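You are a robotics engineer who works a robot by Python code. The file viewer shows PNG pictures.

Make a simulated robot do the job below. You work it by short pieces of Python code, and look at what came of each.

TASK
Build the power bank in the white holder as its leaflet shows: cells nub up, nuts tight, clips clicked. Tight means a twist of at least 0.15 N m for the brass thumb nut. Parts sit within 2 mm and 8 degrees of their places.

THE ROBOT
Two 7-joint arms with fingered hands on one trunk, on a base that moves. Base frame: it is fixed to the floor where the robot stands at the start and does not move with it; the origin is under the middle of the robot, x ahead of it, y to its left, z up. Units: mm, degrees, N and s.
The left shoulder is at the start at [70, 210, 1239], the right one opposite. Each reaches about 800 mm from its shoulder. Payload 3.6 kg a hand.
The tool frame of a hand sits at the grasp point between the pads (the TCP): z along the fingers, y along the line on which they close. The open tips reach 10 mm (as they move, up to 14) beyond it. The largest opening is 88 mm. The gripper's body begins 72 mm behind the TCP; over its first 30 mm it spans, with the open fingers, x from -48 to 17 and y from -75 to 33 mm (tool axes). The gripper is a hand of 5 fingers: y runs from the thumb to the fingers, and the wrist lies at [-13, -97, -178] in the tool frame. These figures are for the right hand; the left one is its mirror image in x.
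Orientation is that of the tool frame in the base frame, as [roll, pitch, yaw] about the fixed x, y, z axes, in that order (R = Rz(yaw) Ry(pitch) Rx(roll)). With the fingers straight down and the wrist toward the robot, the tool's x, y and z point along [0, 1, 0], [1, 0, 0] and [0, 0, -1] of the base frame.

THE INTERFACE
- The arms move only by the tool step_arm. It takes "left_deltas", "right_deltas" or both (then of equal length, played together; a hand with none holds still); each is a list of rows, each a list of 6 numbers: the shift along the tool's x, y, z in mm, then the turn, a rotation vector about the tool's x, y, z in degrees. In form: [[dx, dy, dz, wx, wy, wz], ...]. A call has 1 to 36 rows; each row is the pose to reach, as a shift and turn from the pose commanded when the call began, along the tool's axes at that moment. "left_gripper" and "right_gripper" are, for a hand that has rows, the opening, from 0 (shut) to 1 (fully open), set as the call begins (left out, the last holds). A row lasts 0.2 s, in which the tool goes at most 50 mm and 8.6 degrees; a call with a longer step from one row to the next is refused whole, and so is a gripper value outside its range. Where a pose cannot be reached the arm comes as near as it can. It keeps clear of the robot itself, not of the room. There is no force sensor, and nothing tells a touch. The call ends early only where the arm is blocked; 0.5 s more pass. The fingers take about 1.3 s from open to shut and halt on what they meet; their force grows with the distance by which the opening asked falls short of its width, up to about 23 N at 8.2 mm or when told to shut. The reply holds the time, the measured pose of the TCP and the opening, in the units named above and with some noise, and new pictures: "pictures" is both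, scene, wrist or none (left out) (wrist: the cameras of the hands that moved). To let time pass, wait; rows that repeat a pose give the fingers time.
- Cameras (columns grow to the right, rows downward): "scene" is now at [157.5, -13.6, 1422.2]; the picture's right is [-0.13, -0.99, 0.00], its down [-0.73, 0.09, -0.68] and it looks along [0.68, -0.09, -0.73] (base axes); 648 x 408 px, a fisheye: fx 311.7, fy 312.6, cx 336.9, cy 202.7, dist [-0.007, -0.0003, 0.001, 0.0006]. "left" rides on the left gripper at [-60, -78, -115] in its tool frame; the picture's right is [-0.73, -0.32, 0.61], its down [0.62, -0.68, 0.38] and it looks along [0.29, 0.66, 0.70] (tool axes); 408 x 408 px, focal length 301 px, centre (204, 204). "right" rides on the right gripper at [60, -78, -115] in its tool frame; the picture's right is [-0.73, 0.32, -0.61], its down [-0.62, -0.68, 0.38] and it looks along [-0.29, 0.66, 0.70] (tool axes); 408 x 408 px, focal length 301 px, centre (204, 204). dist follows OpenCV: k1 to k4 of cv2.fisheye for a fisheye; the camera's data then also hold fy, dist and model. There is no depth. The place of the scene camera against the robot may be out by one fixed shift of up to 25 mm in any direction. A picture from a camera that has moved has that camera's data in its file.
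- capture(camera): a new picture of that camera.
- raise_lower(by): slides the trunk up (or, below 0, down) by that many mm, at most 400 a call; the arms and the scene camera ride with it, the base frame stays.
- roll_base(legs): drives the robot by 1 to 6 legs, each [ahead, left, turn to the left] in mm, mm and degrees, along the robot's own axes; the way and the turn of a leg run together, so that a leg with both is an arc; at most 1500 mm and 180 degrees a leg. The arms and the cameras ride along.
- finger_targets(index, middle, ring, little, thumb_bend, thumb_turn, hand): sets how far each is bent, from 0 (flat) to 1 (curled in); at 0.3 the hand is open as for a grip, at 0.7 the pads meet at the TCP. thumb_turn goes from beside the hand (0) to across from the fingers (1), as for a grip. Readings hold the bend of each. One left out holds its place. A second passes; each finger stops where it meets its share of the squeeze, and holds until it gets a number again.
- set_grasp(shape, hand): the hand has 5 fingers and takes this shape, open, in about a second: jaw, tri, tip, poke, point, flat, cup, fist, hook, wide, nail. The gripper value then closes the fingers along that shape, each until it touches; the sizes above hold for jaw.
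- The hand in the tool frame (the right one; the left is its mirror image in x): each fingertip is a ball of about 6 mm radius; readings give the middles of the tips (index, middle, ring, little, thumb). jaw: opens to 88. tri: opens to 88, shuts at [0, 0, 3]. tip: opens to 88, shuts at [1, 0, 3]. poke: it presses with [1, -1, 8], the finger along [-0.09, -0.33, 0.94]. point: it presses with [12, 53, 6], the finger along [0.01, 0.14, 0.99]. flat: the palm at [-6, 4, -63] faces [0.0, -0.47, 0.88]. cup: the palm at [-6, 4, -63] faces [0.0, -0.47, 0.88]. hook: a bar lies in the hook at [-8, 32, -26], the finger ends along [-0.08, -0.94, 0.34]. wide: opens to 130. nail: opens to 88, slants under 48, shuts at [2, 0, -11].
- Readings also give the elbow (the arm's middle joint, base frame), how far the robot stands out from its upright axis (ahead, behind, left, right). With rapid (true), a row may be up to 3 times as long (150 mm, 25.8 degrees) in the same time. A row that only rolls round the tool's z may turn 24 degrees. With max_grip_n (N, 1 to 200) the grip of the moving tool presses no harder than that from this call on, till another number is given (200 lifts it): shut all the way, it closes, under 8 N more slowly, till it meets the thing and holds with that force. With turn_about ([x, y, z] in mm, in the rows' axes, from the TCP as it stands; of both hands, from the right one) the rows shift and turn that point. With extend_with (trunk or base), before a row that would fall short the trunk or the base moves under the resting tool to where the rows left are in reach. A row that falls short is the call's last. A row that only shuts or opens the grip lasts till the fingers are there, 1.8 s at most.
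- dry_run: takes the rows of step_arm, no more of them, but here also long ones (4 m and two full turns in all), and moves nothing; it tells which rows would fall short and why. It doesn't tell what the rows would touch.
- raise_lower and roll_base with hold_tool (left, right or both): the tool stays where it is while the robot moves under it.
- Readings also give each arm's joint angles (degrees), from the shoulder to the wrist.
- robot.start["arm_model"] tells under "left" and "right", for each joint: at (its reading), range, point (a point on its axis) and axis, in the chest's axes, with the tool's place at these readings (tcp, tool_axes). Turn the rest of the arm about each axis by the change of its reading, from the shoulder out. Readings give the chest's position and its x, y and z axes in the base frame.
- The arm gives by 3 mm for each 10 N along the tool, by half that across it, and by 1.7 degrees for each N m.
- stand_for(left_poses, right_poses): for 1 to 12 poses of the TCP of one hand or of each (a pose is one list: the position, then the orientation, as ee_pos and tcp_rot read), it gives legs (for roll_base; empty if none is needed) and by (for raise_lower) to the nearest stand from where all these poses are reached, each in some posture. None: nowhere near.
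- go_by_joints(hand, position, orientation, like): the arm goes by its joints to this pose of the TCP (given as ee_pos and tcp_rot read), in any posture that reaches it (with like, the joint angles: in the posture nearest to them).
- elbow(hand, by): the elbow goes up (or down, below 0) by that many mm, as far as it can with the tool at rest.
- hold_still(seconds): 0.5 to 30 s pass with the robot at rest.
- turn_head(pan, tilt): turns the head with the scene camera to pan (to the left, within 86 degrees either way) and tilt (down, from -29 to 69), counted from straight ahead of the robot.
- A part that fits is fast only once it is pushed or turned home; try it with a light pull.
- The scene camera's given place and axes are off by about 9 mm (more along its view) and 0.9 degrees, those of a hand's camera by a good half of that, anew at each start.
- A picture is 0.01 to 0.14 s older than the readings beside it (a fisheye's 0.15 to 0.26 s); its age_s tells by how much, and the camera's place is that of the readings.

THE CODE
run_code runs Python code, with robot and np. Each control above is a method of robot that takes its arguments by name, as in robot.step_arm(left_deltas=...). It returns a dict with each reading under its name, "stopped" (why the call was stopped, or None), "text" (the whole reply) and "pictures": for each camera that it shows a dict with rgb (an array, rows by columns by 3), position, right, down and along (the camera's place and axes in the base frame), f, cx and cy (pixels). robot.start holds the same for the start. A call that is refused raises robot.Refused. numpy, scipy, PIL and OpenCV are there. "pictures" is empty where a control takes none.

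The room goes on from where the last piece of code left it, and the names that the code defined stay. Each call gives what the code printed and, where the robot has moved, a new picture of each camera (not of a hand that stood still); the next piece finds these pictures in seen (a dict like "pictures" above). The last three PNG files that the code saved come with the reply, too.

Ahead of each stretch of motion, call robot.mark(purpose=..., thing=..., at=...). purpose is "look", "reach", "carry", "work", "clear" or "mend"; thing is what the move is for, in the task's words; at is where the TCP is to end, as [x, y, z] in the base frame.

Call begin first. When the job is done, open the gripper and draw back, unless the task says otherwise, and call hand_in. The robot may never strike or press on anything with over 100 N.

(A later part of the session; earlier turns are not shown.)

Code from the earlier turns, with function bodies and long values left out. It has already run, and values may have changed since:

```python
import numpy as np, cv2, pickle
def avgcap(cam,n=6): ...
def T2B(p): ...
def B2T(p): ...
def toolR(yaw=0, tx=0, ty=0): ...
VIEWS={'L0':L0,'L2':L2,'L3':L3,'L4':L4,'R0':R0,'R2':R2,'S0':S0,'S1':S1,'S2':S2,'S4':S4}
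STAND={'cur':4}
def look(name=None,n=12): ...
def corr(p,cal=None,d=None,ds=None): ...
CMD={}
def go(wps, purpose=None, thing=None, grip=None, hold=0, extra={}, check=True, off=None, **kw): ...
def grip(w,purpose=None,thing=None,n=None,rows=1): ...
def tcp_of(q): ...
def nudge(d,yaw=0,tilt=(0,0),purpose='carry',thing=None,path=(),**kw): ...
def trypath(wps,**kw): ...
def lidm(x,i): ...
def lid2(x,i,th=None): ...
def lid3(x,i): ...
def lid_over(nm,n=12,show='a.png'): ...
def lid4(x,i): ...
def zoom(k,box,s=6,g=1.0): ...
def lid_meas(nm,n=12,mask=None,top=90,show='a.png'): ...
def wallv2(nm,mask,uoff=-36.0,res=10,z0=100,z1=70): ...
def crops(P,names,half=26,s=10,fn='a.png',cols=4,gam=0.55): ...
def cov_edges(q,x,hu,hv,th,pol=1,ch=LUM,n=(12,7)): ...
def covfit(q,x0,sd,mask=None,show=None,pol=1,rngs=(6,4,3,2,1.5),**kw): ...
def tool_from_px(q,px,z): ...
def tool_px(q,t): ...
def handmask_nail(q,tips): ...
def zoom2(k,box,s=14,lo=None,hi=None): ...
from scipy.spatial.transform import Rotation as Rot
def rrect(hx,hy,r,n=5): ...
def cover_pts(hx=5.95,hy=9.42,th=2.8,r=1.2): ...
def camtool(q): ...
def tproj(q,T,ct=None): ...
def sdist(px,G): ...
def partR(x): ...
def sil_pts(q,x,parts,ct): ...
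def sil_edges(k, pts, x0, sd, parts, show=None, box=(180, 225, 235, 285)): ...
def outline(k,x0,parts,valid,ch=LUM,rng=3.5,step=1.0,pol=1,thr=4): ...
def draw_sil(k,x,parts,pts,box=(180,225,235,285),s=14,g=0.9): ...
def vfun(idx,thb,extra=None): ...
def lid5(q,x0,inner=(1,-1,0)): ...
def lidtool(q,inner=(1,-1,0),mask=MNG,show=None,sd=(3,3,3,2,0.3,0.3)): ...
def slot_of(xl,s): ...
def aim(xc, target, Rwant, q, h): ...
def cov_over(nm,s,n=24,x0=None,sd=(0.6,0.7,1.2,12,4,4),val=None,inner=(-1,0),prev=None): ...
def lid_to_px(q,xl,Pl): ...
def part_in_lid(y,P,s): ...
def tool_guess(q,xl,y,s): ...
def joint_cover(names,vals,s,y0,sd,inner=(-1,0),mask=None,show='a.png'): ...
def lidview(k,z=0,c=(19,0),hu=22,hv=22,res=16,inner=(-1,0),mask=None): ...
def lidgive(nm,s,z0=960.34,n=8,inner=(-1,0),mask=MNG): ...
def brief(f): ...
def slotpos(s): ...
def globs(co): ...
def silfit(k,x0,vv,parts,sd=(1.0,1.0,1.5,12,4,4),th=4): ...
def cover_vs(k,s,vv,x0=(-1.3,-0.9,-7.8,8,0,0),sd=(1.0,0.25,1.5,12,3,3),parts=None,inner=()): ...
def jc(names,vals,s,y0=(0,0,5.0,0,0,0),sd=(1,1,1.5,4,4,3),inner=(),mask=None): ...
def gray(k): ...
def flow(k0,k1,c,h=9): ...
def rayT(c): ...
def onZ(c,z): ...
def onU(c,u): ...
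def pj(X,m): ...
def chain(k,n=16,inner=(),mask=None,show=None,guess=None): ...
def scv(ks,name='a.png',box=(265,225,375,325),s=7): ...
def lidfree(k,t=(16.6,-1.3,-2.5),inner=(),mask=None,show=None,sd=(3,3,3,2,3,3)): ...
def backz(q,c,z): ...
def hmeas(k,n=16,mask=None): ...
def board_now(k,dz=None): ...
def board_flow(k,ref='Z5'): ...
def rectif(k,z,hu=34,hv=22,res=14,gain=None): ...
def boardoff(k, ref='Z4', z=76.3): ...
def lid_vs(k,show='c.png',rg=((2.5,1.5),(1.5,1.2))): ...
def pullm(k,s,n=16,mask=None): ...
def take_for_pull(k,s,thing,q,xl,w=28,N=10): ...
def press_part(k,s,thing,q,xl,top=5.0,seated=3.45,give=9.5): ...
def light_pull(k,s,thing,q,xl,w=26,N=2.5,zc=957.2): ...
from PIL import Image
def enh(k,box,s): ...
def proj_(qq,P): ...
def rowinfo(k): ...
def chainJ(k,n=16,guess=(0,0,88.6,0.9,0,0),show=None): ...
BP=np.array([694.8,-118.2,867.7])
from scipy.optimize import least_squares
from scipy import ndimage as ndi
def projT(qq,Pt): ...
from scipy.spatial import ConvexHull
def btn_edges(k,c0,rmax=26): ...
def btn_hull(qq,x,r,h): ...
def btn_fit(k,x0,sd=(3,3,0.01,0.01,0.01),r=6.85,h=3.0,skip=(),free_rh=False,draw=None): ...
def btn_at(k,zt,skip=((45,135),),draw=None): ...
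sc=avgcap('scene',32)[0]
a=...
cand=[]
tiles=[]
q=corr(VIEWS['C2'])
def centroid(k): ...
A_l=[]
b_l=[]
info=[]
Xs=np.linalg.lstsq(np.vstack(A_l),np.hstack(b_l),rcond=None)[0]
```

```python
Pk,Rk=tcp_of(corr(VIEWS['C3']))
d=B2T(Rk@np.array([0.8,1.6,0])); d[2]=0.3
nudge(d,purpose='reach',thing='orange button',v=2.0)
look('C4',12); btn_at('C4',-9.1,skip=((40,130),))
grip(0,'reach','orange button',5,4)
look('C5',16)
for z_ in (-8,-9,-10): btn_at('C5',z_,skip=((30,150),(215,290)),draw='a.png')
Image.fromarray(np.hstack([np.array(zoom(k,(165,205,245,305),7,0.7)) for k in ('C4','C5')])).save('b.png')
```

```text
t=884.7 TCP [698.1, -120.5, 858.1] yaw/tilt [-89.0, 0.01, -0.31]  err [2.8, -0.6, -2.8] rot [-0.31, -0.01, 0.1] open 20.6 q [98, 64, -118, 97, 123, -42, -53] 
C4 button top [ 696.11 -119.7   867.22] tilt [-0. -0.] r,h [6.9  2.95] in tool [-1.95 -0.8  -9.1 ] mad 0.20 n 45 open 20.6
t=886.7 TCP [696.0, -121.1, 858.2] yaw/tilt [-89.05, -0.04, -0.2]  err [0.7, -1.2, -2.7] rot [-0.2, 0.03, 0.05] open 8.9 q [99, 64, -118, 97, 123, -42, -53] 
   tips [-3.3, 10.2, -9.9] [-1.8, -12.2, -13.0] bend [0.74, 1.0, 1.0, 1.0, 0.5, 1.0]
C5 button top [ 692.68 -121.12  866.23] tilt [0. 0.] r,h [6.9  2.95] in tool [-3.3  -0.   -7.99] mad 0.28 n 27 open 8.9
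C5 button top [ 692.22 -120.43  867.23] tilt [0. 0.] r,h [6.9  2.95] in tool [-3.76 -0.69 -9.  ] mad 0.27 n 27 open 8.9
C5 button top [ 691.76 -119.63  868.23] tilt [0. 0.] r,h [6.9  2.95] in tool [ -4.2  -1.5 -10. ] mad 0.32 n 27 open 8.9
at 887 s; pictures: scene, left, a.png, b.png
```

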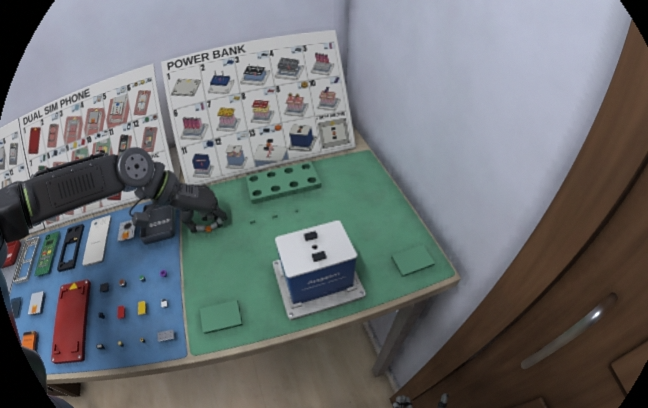

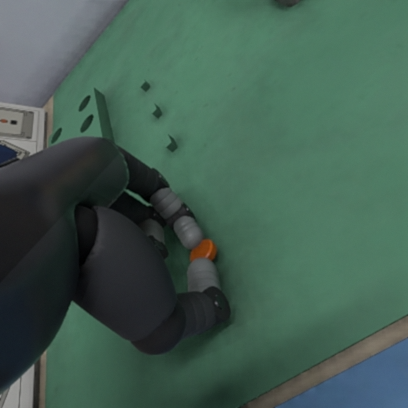

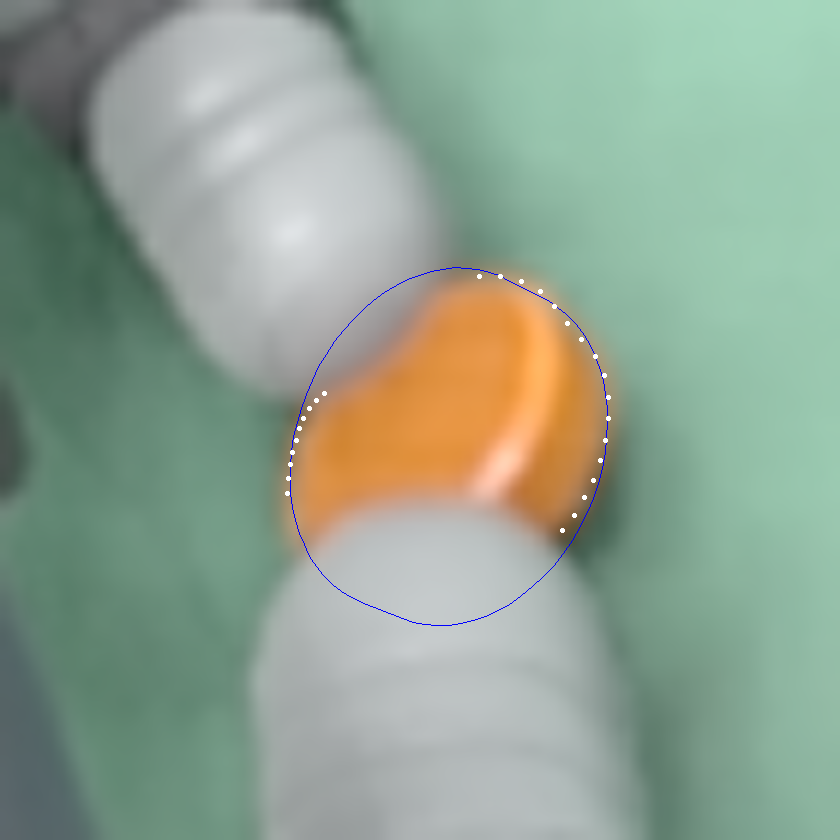

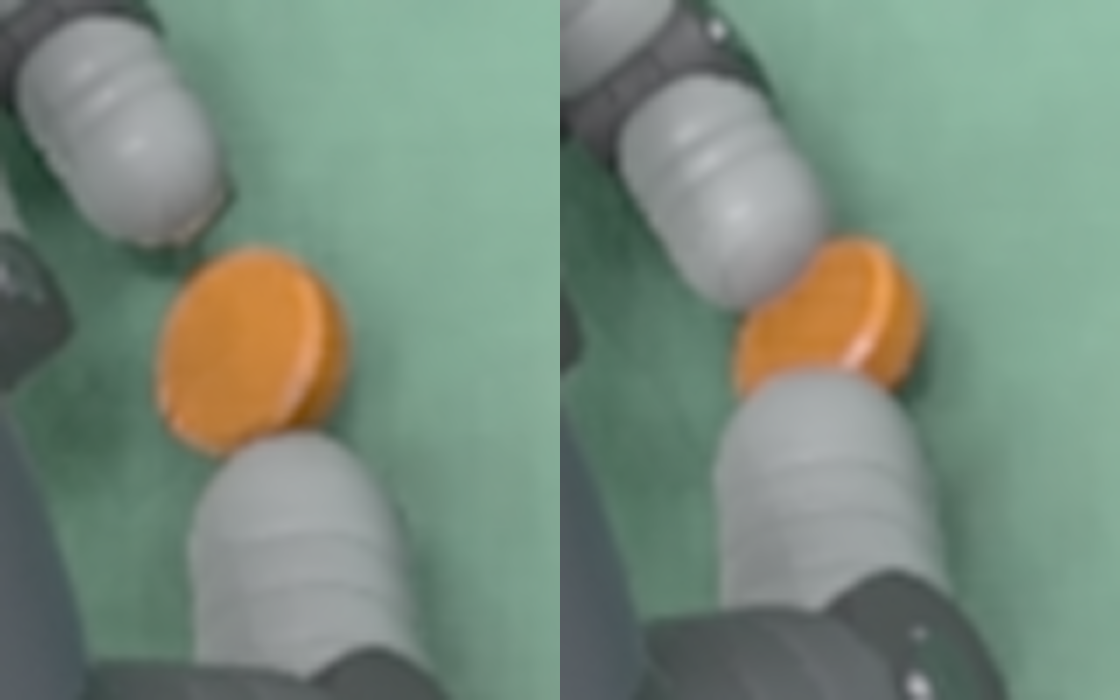

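```python
def ridge(k,c0,angs,rr=(5,15)):
    im=VIEWS[k]['rgb'].astype(float); o=im[...,0]+im[...,1]; pts=[]
    for a in np.radians(angs):
        t=np.arange(rr[0],rr[1],0.1); p=ndi.map_coordinates(o,[c0[1]+t*np.sin(a),c0[0]+t*np.cos(a)],order=3)
        g=np.gradient(ndi.gaussian_filter1d(p,3)); i0=np.argmax(p); i=i0+np.argmin(g[i0:i0+22])
        pts.append([c0[0]+t[i]*np.cos(a),c0[1]+t[i]*np.sin(a)])
    return np.array(pts)
def btn_fit2(k,t0,sd,skip,rang,rz=(6.9,-0.6),r=7.0,h=3.0,draw=None,c0=None,cal=False,rr=(5,15)):
    qq=corr(VIEWS[k]); Pk,Rk=tcp_of(qq); x0=np.r_[t0,r,h,rz[1]]
    def W(x): return np.r_[Pk+B2T(Rk@x[:3]),x[3],x[4]]
    c=projT(qq,W(x0)[:3])[0] if c0 is None else np.array(c0,float)
    pts,an=btn_edges(k,c); ok=np.ones(len(an),bool)
    for a0,a1 in skip: ok&=~(((an-a0)%360)<=((a1-a0)%360))
    pts=pts[ok]; rp=ridge(k,c,rang,rr) if len(rang) else np.zeros((0,2)); sd=np.r_[sd,(0.4,0.6,0.6) if cal else (1e-3,)*3]
    a=np.linspace(0,2*np.pi,90,endpoint=False)
    def topc(x):
        w=W(x); Rb=Rot.from_rotvec([w[3],w[4],0],degrees=True).as_matrix()
        p=projT(qq,np.c_[x[5]*np.cos(a),x[5]*np.sin(a),np.full(90,x[7])]@Rb.T+w[:3]); return p,ConvexHull(p)
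    def res(x):
        p,H=btn_hull(qq,W(x),x[5],x[6]); p2,H2=topc(x)
        return np.r_[(pts@H.equations[:,:2].T+H.equations[:,2]).max(1)/0.2,(rp@H2.equations[:,:2].T+H2.equations[:,2]).max(1)/0.2,(x-x0)/sd]
    s=least_squares(res,x0,loss='soft_l1'); x=s.x; e=res(x)[:len(pts)+len(rp)]*0.2
    sg=np.sqrt(np.diag(np.linalg.inv(s.jac.T@s.jac)))
    print(k,'top in tool',x[:3].round(2),'tilt u,v',x[3:5].round(1),'+-',sg[3:5].round(1),'r,h,zr',x[5:].round(2),'mad %.2f n %d'%(np.median(abs(e)),len(e)),'open',VIEWS[k]['open'])
    if draw:
        from PIL import ImageDraw
        b=(int(c[0])-30,int(c[1])-30,int(c[0])+30,int(c[1])+30); im=Image.fromarray(np.array(zoom(k,b,12,0.8))); D_=ImageDraw.Draw(im)
        f=lambda a:((a[0]-b[0]+0.5)*12,(a[1]-b[1]+0.5)*12)
        p,H=btn_hull(qq,W(x),x[5],x[6]); D_.polygon([f(a_) for a_ in p[H.vertices]],outline=(0,0,255))
        p,H=topc(x); D_.polygon([f(a_) for a_ in p[H.vertices]],outline=(255,0,255))
        for a_ in np.vstack([pts,rp]): u_,v_=f(a_); D_.ellipse((u_-2,v_-2,u_+2,v_+2),fill=(255,255,255))
        DR.append(np.array(im))
    return x,W(x),qq
DR=[]
x4,_,_=btn_fit2('C4',[-1.95,-0.8,-9.1,0,0],[2,2,0.01,0.01,0.01],((50,105),),np.arange(-55,50,8),cal=True,draw=1,c0=(199,254))
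BCAL=dict(r=x4[5],h=x4[6],rz=(x4[5],x4[7]))
x5,w5,q=btn_fit2('C5',[-3,-1.2,-9.3,0,0],[2,0.5,1.5,15,15],((35,145),(195,285)),np.arange(-60,45,8),draw=1,c0=(201,251),**BCAL)
Image.fromarray(np.hstack(DR)).save('a.png')
```

```text
C4 top in tool [-1.83 -0.92 -9.1 ] tilt u,v [-0. -0.] +- [0. 0.] r,h,zr [ 7.04  3.59 -0.7 ] mad 0.14 n 65 open 20.6
C5 top in tool [ -4.28  -1.21 -10.61] tilt u,v [19.  -1.9] +- [0.7 0.6] r,h,zr [ 7.04  3.59 -0.7 ] mad 0.19 n 40 open 8.9
at 887 s; pictures: a.png
```

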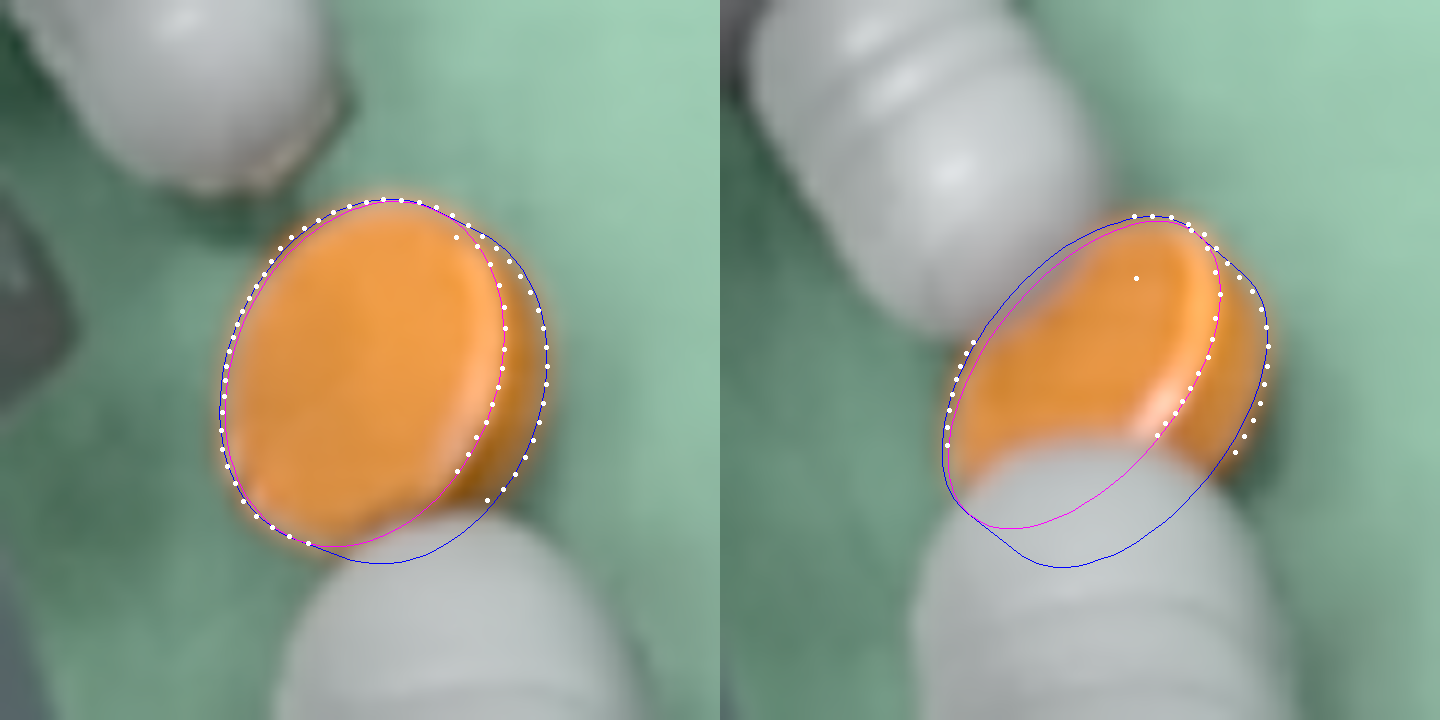

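```python
P0=CMD['P']+CMD['off']
go([(P0+[0,0,0.4],CMD['R'],0.2),(P0+[-1.0,0,3.0],CMD['R'],1.5)],'mend','orange button',grip=17,extra={'max_grip_n':4})
look('C6',16)
for nm,c_,h_ in (('peg1',(171,143),7),('peg2',(157,111),7),('rack',(94,96),8),('holder',(286,4),4)):
    try: print(nm,flow('C4','C6',c_,h_)[0].round(2))
    except Exception as e: pass
DR=[]
for z_ in (-6.5,-7.5): x6,w6,q=btn_fit2('C6',[-2,-1.2,z_,0,0],[3,3,0.01,0.01,0.01],((35,135),),np.arange(-50,35,8),draw=1,**BCAL)
Image.fromarray(np.hstack(DR)).save('a.png'); print(VIEWS['C6']['tips'][[0,4]].tolist())
```

```text
t=888.5 TCP [695.9, -120.2, 860.1] yaw/tilt [-88.92, -0.03, -0.33]  err [1.6, -0.2, -3.8] rot [-0.33, 0.02, 0.18] open 17.6 q [99, 64, -118, 97, 122, -42, -53] 
peg1 [1.35 2.89]
peg2 [1.32 2.84]
rack [1.5  2.25]
holder [ -3.15 -10.32]
C6 top in tool [-2.46 -1.43 -6.5 ] tilt u,v [-0.  0.] +- [0. 0.] r,h,zr [ 7.04  3.59 -0.7 ] mad 0.14 n 54 open 17.6
C6 top in tool [-2.88 -2.16 -7.5 ] tilt u,v [0. 0.] +- [0. 0.] r,h,zr [ 7.04  3.59 -0.7 ] mad 0.25 n 54 open 17.6
[[-1.7, 14.7, -9.9], [-2.1, -14.8, -12.1]]
at 889 s; pictures: scene, left, a.png
```

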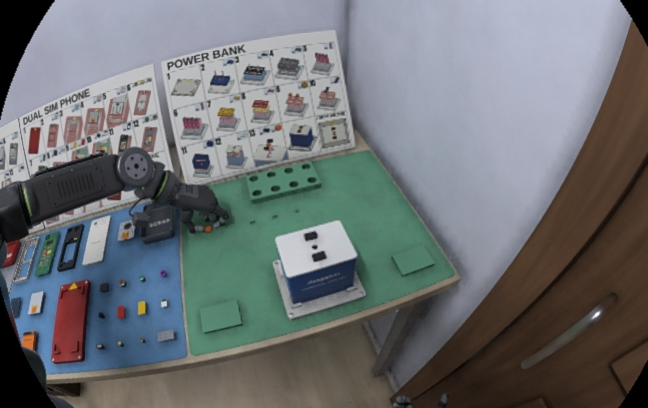

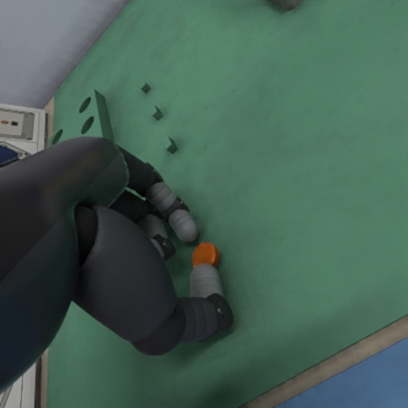

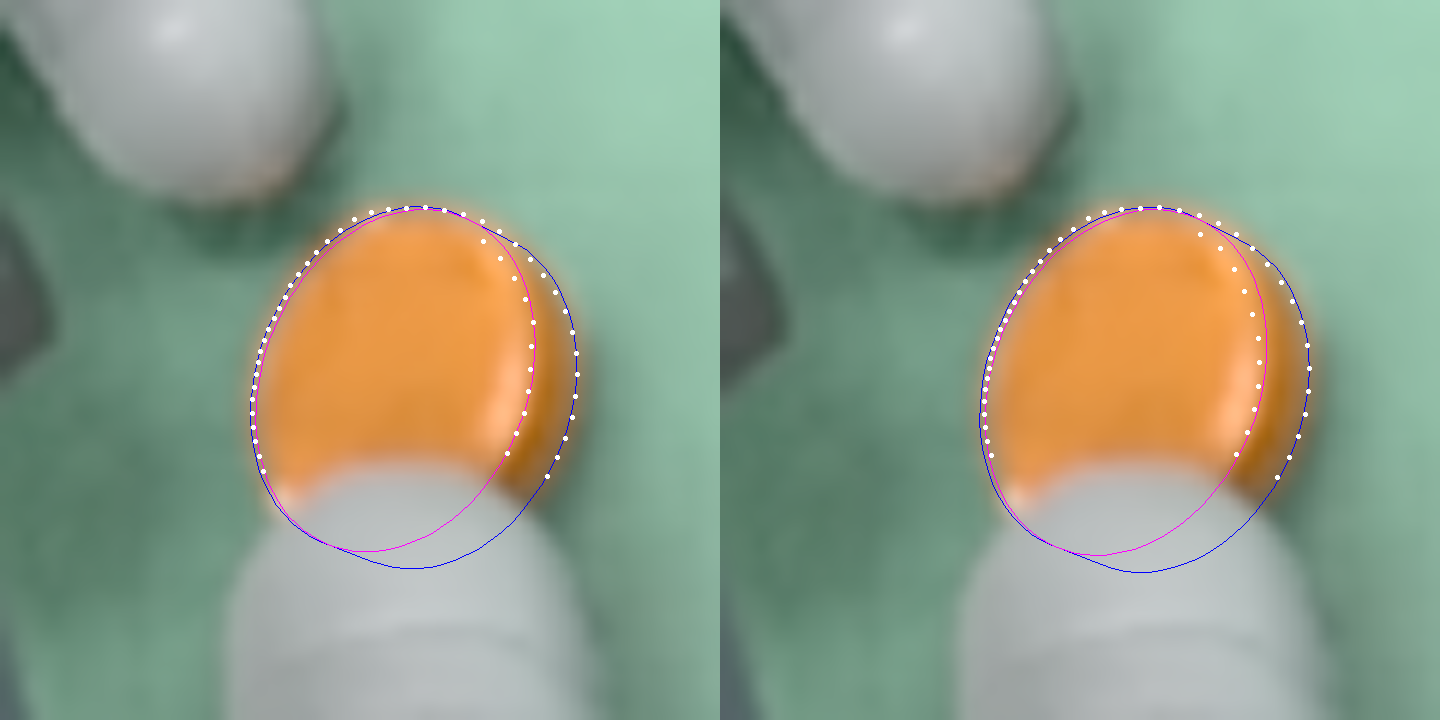

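```python
grip(0,'reach','orange button',4,4)
look('C7',16); DR=[]
x7,w7,q=btn_fit2('C7',[-2.5,-1.2,-6.8,0,0],[2,0.5,1.0,15,15],((35,145),(205,275)),np.arange(-50,35,8),draw=1,**BCAL)
Image.fromarray(np.hstack(DR)).save('a.png')
```

```text
t=890.1 TCP [694.7, -120.2, 861.0] yaw/tilt [-89.08, 0.03, -0.37]  err [0.5, -0.3, -2.9] rot [-0.37, -0.04, 0.02] open 8.0 q [99, 64, -118, 97, 122, -42, -53] 
   tips [-3.0, 9.2, -10.2] [-1.8, -11.9, -12.4] bend [0.74, 0.98, 0.99, 1.0, 0.5, 1.0]
C7 top in tool [-3.95 -2.48 -7.68] tilt u,v [-6.5  8.6] +- [1.4 0.8] r,h,zr [ 7.04  3.59 -0.7 ] mad 0.18 n 41 open 8.0
at 890 s; pictures: scene, left, a.png
```

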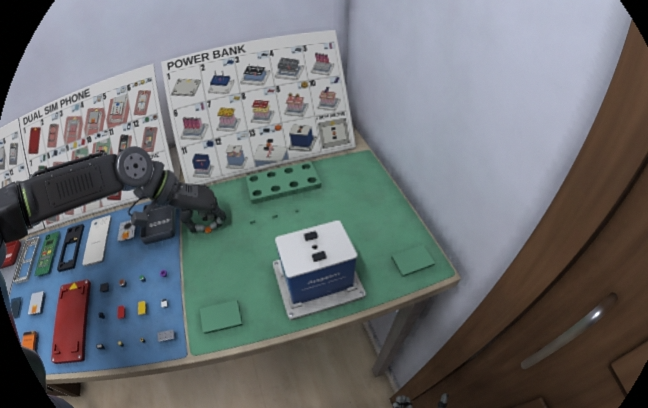

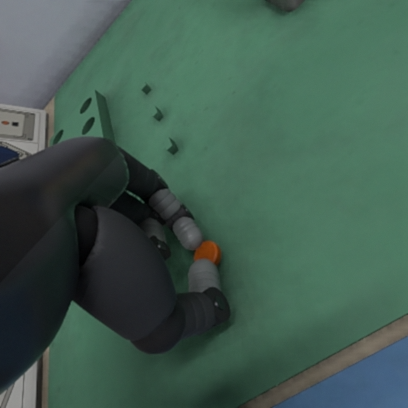

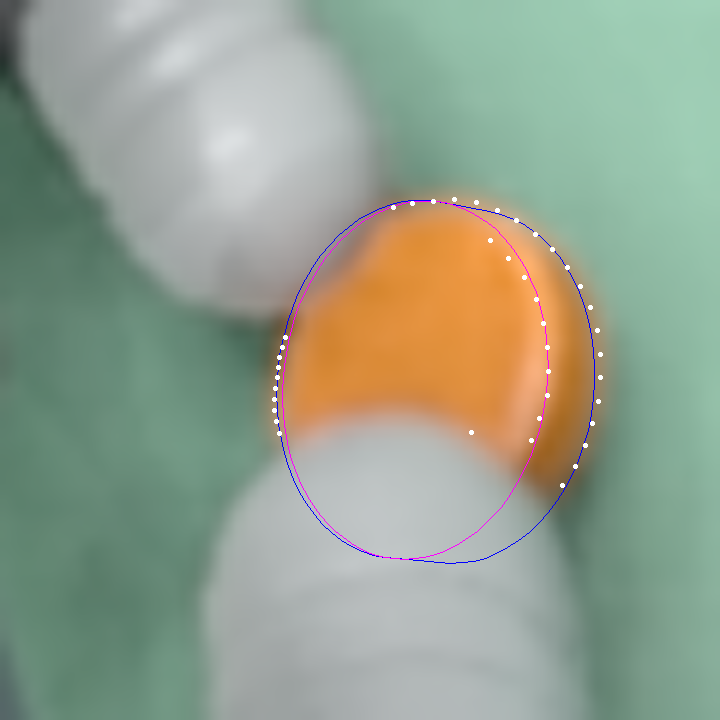

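```python
def btn_hull2(qq,w,r,h,f):
    Rb=Rot.from_rotvec([w[3],w[4],0],degrees=True).as_matrix(); a=np.linspace(0,2*np.pi,72,endpoint=False); prof=[]
    for t in np.radians([0,30,60,90]): prof+= [(r-f+f*np.sin(t),-f+f*np.cos(t)),(r-f+f*np.sin(t),-h+f-f*np.cos(t))]
    P=np.vstack([np.c_[rr*np.cos(a),rr*np.sin(a),np.full(72,z)] for rr,z in prof])@Rb.T+w[:3]
    p=projT(qq,P); return p,ConvexHull(p)
def sil_pts(k,c,skip):
    pts,an=btn_edges(k,np.array(c,float)); ok=np.ones(len(an),bool)
    for a0,a1 in skip: ok&=~(((an-a0)%360)<=((a1-a0)%360))
    return pts[ok]
def Wof(k,x):
    Pk,Rk=tcp_of(corr(VIEWS[k])); return np.r_[Pk+B2T(Rk@x[:3]),x[3],x[4]]
def hd(k,pts,x,m):
    p,H=btn_hull2(corr(VIEWS[k]),Wof(k,x),*m); return (pts@H.equations[:,:2].T+H.equations[:,2]).max(1)
CS_=[('C3',(198,255),((45,100),(215,260)),-9.4),('C4',(201,255),((50,105),),-9.1),('C6',(205,255),((35,135),),-6.7),('C2',(203,256),((45,115),),-6.2),('C1',(220,265),((78,168),),7.9),('C0',(244,271),(),27.9)]
PT_=[sil_pts(k,c,s) for k,c,s,z in CS_]
def res(x): return np.concatenate([hd(k,p,np.r_[x[3+2*i:5+2*i],z,0,0],x[:3]) for i,((k,c,s,z),p) in enumerate(zip(CS_,PT_))])/0.15
s=least_squares(res,np.r_[7,3.4,0.8,[-1.5,-1]*5,-4.4,-1.5],loss='soft_l1'); print(s.x.round(2),np.median(abs(res(s.x)))*0.15); BM=s.x[:3]
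def btn3(k,t0,sd,c,skip,draw=True):
    pts=sil_pts(k,c,skip); t0=np.array(t0,float); sd=np.array(sd,float)
    s=least_squares(lambda x:np.r_[hd(k,pts,x,BM)/0.15,(x-t0)/sd],t0,loss='soft_l1'); x=s.x; sg=np.sqrt(np.diag(np.linalg.inv(s.jac.T@s.jac)))
    print(k,'top in tool',x[:3].round(2),'tilt',x[3:].round(1),'+-',sg.round(1),'mad %.2f n %d'%(np.median(abs(hd(k,pts,x,BM))),len(pts)),'open',VIEWS[k]['open'])
    if draw:
        from PIL import ImageDraw
        b=(int(c[0])-28,int(c[1])-28,int(c[0])+28,int(c[1])+28); im=Image.fromarray(np.array(zoom(k,b,11,0.8))); D_=ImageDraw.Draw(im)
        f=lambda a:((a[0]-b[0]+0.5)*11,(a[1]-b[1]+0.5)*11)
        p,H=btn_hull2(corr(VIEWS[k]),Wof(k,x),*BM); D_.polygon([f(a_) for a_ in p[H.vertices]],outline=(0,0,255))
        for a_ in pts: u_,v_=f(a_); D_.ellipse((u_-2,v_-2,u_+2,v_+2),fill=(255,255,255))
        DR.append(np.array(im))
    return x
DR=[]
btn3('C5',[-3,-1.2,-9.3,0,0],[2,0.5,1.5,15,15],(203,250),((35,150),(195,285)))
x7=btn3('C7',[-2.5,-1.3,-6.8,0,0],[2,0.5,0.7,10,10],(208,250),((50,165),(195,250)))
btn3('C7',[-2.5,-1.3,-6.8,0,0],[2,2,0.01,.01,.01],(208,250),((50,165),(195,250)))
Image.fromarray(np.hstack(DR)).save('a.png')
```

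```text
[ 7.12  6.11  2.3  -0.19  1.23 -1.32 -0.11 -2.1  -0.74 -0.66  0.87 -0.73 -0.31 -3.82 -0.75] 0.14132250425316784
C5 top in tool [ -4.17  -0.77 -11.31] tilt [17.8 -0.4] +- [0.3 0.6 0.8 1.6 1.2] mad 0.09 n 25 open 8.9
C7 top in tool [-3.37 -1.13 -6.93] tilt [-3.9  2.3] +- [0.2 0.4 0.5 1.4 1.3] mad 0.05 n 32 open 8.0
C7 top in tool [-3.42 -0.79 -6.8 ] tilt [-0. -0.] +- [0. 0. 0. 0. 0.] mad 0.13 n 32 open 8.0
at 890 s; pictures: a.png
```

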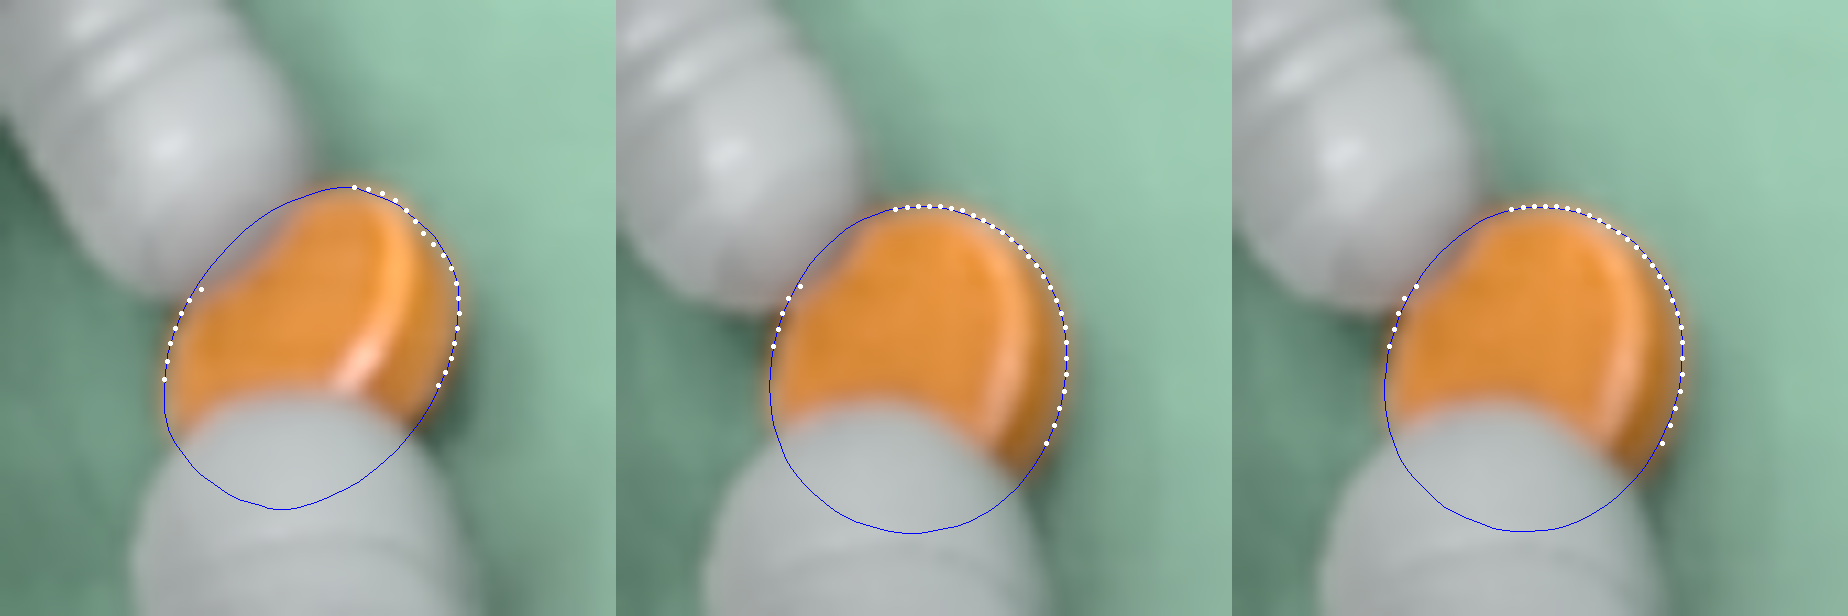

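```python
def res(x): return np.concatenate([hd(k,p,np.r_[x[2+2*i:4+2*i],z,0,0],(x[0],x[1],0.9)) for i,((k,c,s,z),p) in enumerate(zip(CS_,PT_))])/0.15
s=least_squares(res,np.r_[7,3.4,[-1.5,-1]*5,-4.4,-1.5],loss='soft_l1'); print(s.x.round(2),np.median(abs(res(s.x)))*0.15); BM=np.r_[s.x[:2],0.9]
nudge((0,0,22),purpose='carry',thing='orange button',v=8,path=[(0,0,4)])
look('C8',16); DR=[]
x7=btn3('C7',[-3.5,-1.35,-6.8,0,0],[2,0.4,0.7,10,10],(208,250),((50,165),(195,250)))
x8=btn3('C8',[-3.5,-1.35,-6.8,0,0],[2,0.4,0.7,10,10],(208,250),((50,165),(195,250)))
Image.fromarray(np.hstack(DR)).save('a.png'); print(VIEWS['C8']['tips'][[0,4]].tolist())
```

```text
[ 7.02  4.29 -0.66  0.56 -1.76 -0.76 -2.53 -1.37 -1.1   0.22 -1.14 -0.88 -4.15 -1.23] 0.15616742025156327
t=891.4 TCP [696.7, -119.4, 882.0] yaw/tilt [-88.99, 0.02, -0.31]  err [2.4, 0.5, -3.9] rot [-0.31, -0.02, 0.11] open 7.5 q [101, 65, -117, 98, 122, -44, -50] 
C7 top in tool [-3.78 -1.39 -6.63] tilt [-1.7 -0.7] +- [0.2 0.3 0.5 1.5 1.4] mad 0.11 n 32 open 8.0
C8 top in tool [-4.02 -1.26 -6.85] tilt [3.  0.9] +- [0.2 0.3 0.4 1.  1. ] mad 0.09 n 32 open 7.5
[[-3.0, 9.2, -10.2], [-1.8, -11.9, -12.4]]
at 891 s; pictures: scene, left, a.png
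```

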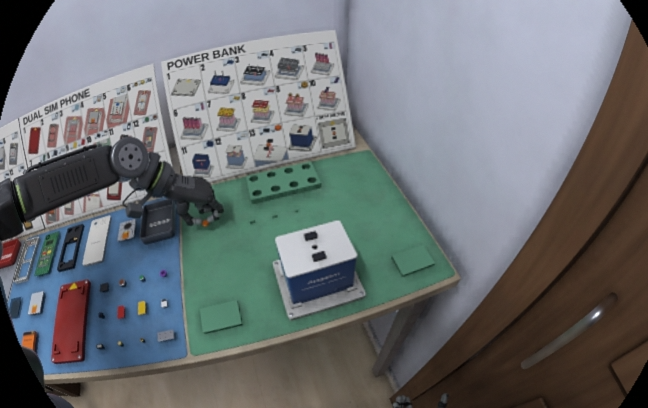

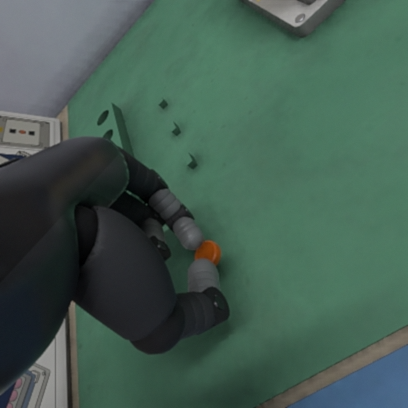

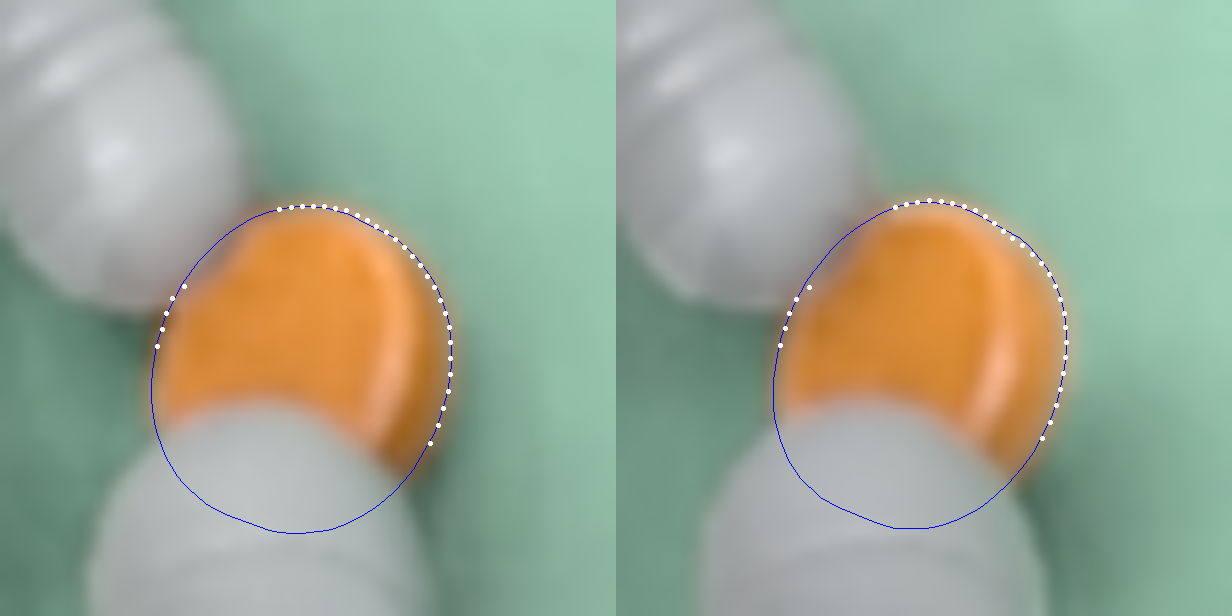

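```python
Rw=toolR(-89.1,0,0)
wps=[(np.array([660,-150,935.]),Rw,20),(np.array([590,-220,975.]),Rw,26),(np.array([540,-275,978.]),Rw,22),(np.array([526,-290,973.]),Rw,10),(np.array([524.6,-292.2,965.5]),Rw,4)]
print(trypath(wps)[1][:30])
go(wps,'carry','orange button')
xl,xh,q=pullm('C9',0,16); print('yaw-holder %.2f'%(xl[3]-xh[3])); DR=[]
x9=btn3('C9',[-3.8,-1.35,-6.8,0,0],[2,0.4,0.7,10,10],(208,250),((50,165),(195,250)))
Image.fromarray(np.hstack(DR+[np.array(zoom('C9',(186,226,242,282),11,0.8))])).save('a.png')
```

```text
every row is in reach
left fin
t=895.2 TCP [525.3, -291.8, 965.7] yaw/tilt [-89.45, 0.04, -0.35]  err [0.2, 1.2, -1.8] rot [-0.35, -0.05, -0.35] open 7.5 q [118, 42, -119, 126, 91, -35, 17] 
C9 CMDz 967.50 holder z in tool 94.93 | lid-holder [ 0.07  0.03 87.29] yaw/tilt [ 0.98 -0.16  0.4 ] | open 7.5
   rel -0.37 seat in tool [-3.09 -1.01  7.64] [[-3.0, 9.2, -10.2], [-1.8, -11.9, -12.4]]
yaw-holder 0.57
C9 top in tool [-3.76 -1.51 -6.42] tilt [-3.7  9.6] +- [0.2 0.4 0.5 1.3 1. ] mad 0.18 n 32 open 7.5
at 895 s; pictures: scene, left, a.png
```

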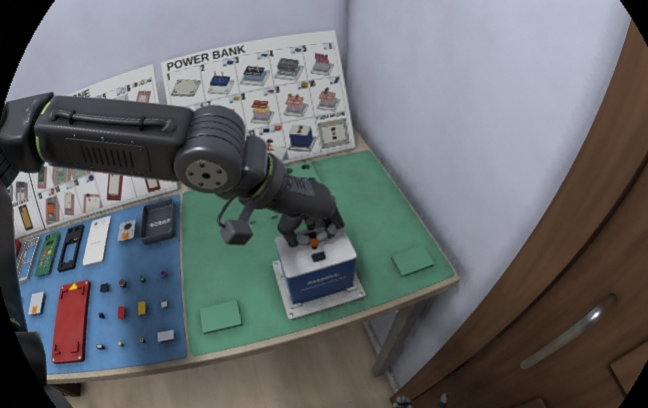

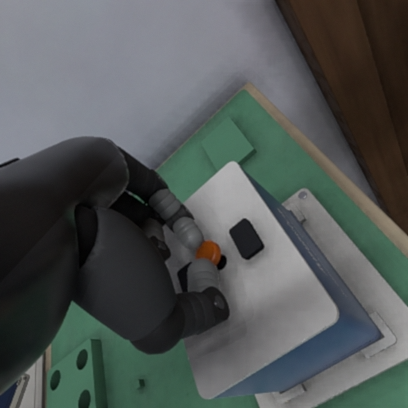

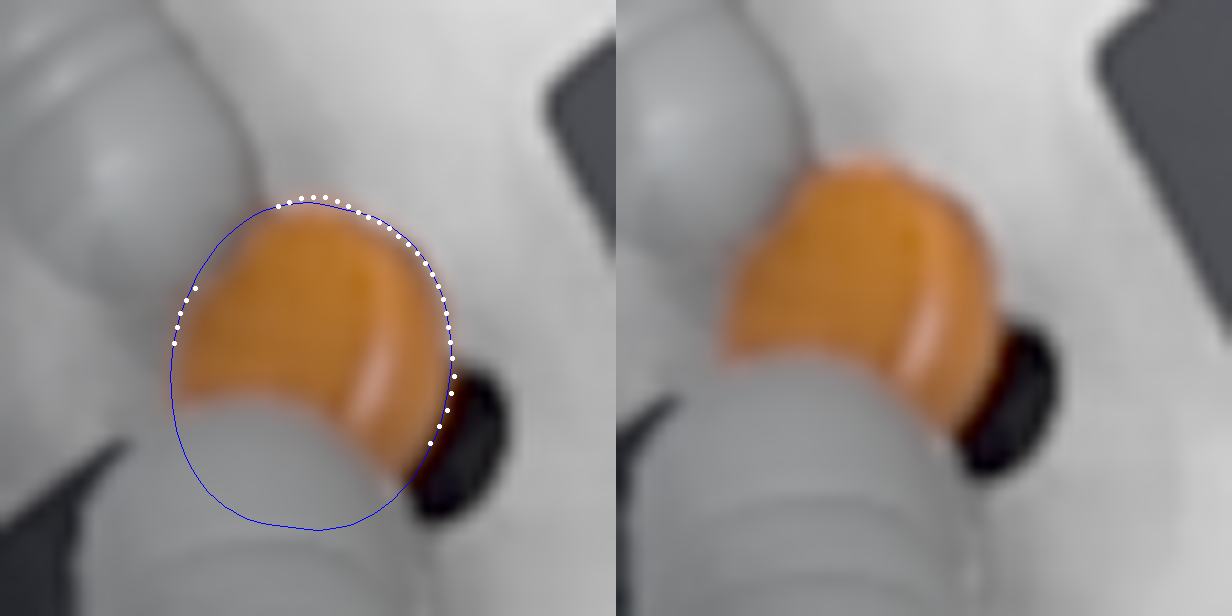

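```python
Pk,Rk=tcp_of(q); st=Rk.T@T2B(slot_of(xl,0)-Pk); STEM=np.array([-4.05,-1.5,-1.45])
d=B2T(Rk@np.array([st[0]-STEM[0],st[1]-STEM[1],0])); d[2]=-(st[2]-STEM[2]-1.3); print(d)
nudge(d,purpose='carry',thing='orange button',v=2.6)
xl,xh,q=pullm('C10',0,16); print('in-hand flow',[flow('C9','C10',c_,h_)[0].round(2).tolist() for c_,h_ in (((213,253),4),((205,244),4),((200,262),5))])
Image.fromarray(np.hstack([np.array(zoom(k,(186,226,242,282),11,0.8)) for k in ('C9','C10')])).save('a.png')
```

```text
[ 0.96184429 -0.47731888 -7.79017767]
t=896.6 TCP [526.6, -292.6, 958.7] yaw/tilt [-89.43, 0.02, -0.3]  err [0.5, 0.8, -1.0] rot [-0.3, -0.02, -0.33] open 7.4 q [117, 41, -119, 125, 90, -34, 18] 
C10 CMDz 959.71 holder z in tool 87.75 | lid-holder [ 0.01 -0.02 87.71] yaw/tilt [0.96 0.06 0.49] | open 7.4
   rel 0.24 seat in tool [-4.56 -1.59  0.04] [[-3.0, 9.2, -10.2], [-1.8, -11.9, -12.4]]
in-hand flow [[0.68, -0.1], [0.17, -0.53], [0.33, -0.25]]
at 897 s; pictures: scene, left, a.png
```

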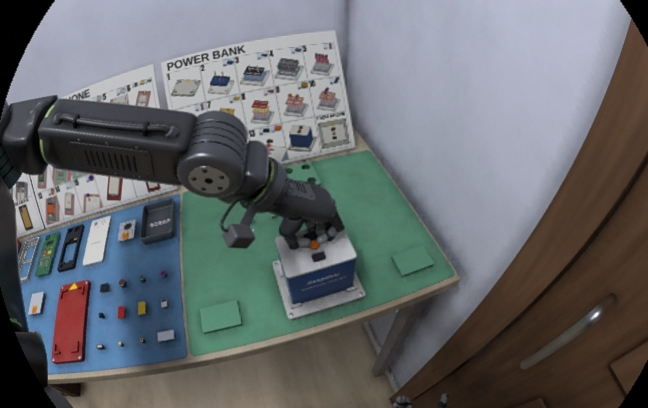

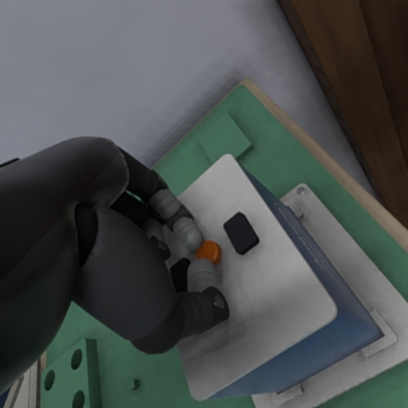

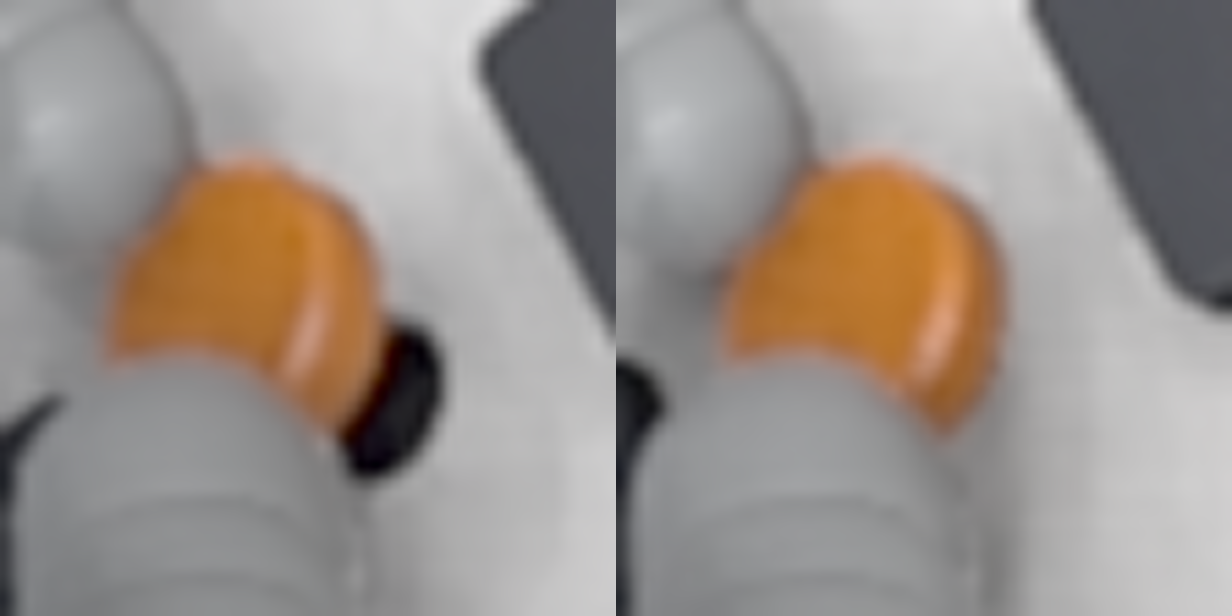

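```python
nudge((-0.3,0,-2.3),purpose='carry',thing='orange button',v=0.8)
xl,xh,q=pullm('C11',0,16); print('in-hand flow',[flow('C10','C11',c_,h_)[0].round(2).tolist() for c_,h_ in (((213,253),4),((205,244),4),((200,262),5))])
DR=[]
for k in ('C10','C11'): btn3(k,[-4.0,-1.35,-6.8,3,1],[2,0.4,0.7,6,6],(208,250),((50,165),(195,250)))
Image.fromarray(np.hstack([np.array(zoom(k,(186,226,242,282),11,0.8)) for k in ('C10','C11')])).save('a.png')
```

```text
t=897.5 TCP [527.9, -293.3, 956.4] yaw/tilt [-89.42, 0.04, -0.41]  err [2.1, 0.1, -1.0] rot [-0.41, -0.05, -0.32] open 7.7 q [118, 41, -120, 125, 90, -33, 18] 
C11 CMDz 957.41 holder z in tool 86.23 | lid-holder [ 0.07  0.08 87.58] yaw/tilt [ 1.04 -0.14  0.23] | open 7.7
   rel 1.02 seat in tool [-4.2  -1.68 -1.35] [[-3.0, 9.2, -10.2], [-1.8, -11.9, -12.4]]
in-hand flow [[-0.49, -0.15], [-0.1, -0.26], [-0.93, 0.16]]
C10 top in tool [-4.23 -1.37 -6.7 ] tilt [1.4 3.4] +- [0.2 0.3 0.4 1.1 1. ] mad 0.10 n 32 open 7.4
C11 top in tool [-4.03 -1.29 -6.78] tilt [0.9 4.7] +- [0.2 0.3 0.4 1.2 1.1] mad 0.15 n 32 open 7.7
at 898 s; pictures: scene, a.png
```

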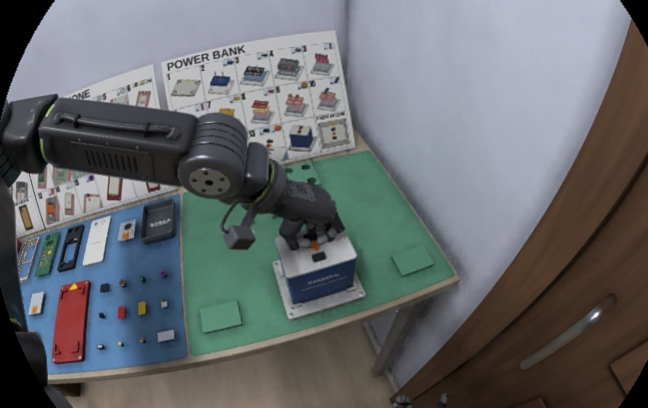

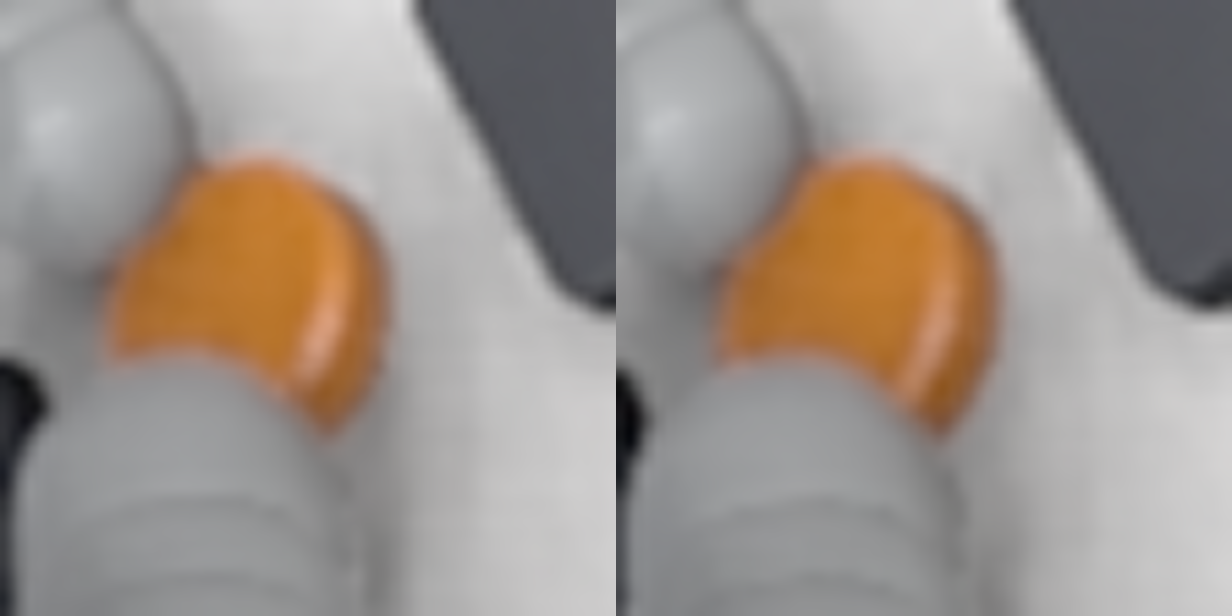

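```python
P0=CMD['P']+CMD['off']
go([(P0+[0,0,0.6],Rw,0.3),(P0+[-1.0,0,5.5],Rw,2.5)],'carry','orange button',grip=20)
xl,xh,q=pullm('C12',0,24)
Pk,Rk=tcp_of(q); st=Rk.T@T2B(slot_of(xl,0)-Pk); c=projT(q,slot_of(xl,0)+[0,0,3.5])[0]; print(c)
DR=[]
def btn_on_lid(k,xl,skip,sd=(0.2,0.2,2,3,3),top=5.0):
    qq=corr(VIEWS[k]); Pk,Rk=tcp_of(qq); st=Rk.T@T2B(slot_of(xl,0)-Pk); c=projT(qq,slot_of(xl,0)+[0,0,top-1.5])[0]
    x=btn3(k,[st[0],st[1],st[2]-top,0,0],sd,c,skip); print('    top over lid %.2f, off axis'%(st[2]-x[2]),(x[:2]-st[:2]).round(2)); return x
btn_on_lid('C12',xl,((70,160),)); btn_on_lid('C12',xl,((70,160),),sd=(0.01,0.01,3,0.01,0.01))
Image.fromarray(np.hstack(DR)).save('a.png')
```

```text
t=899.8 TCP [525.9, -292.9, 960.3] yaw/tilt [-89.3, 0.09, -0.31]  err [1.2, 0.5, -2.6] rot [-0.31, -0.1, -0.2] open 20.4 q [118, 41, -120, 126, 90, -33, 18] 
C12 CMDz 962.91 holder z in tool 89.69 | lid-holder [ 0.01 -0.02 87.39] yaw/tilt [ 1.16 -0.11  0.3 ] | open 20.4
   rel -1.02 seat in tool [-3.07 -1.9   2.29] [[-1.4, 15.5, -10.1], [-0.3, -17.5, -11.0]]
[209.95723787 258.44118354]
C12 top in tool [-2.73 -1.71 -2.64] tilt [3.9 1.7] +- [0.2 0.3 0.4 0.6 0.7] mad 0.08 n 45 open 20.4
    top over lid 4.93, off axis [0.34 0.18]
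C12 top in tool [-2.86 -1.9  -2.59] tilt [0. 0.] +- [0.  0.  0.1 0.  0. ] mad 0.35 n 45 open 20.4
    top over lid 4.88, off axis [ 0.21 -0.  ]
at 900 s; pictures: scene, left, a.png
```

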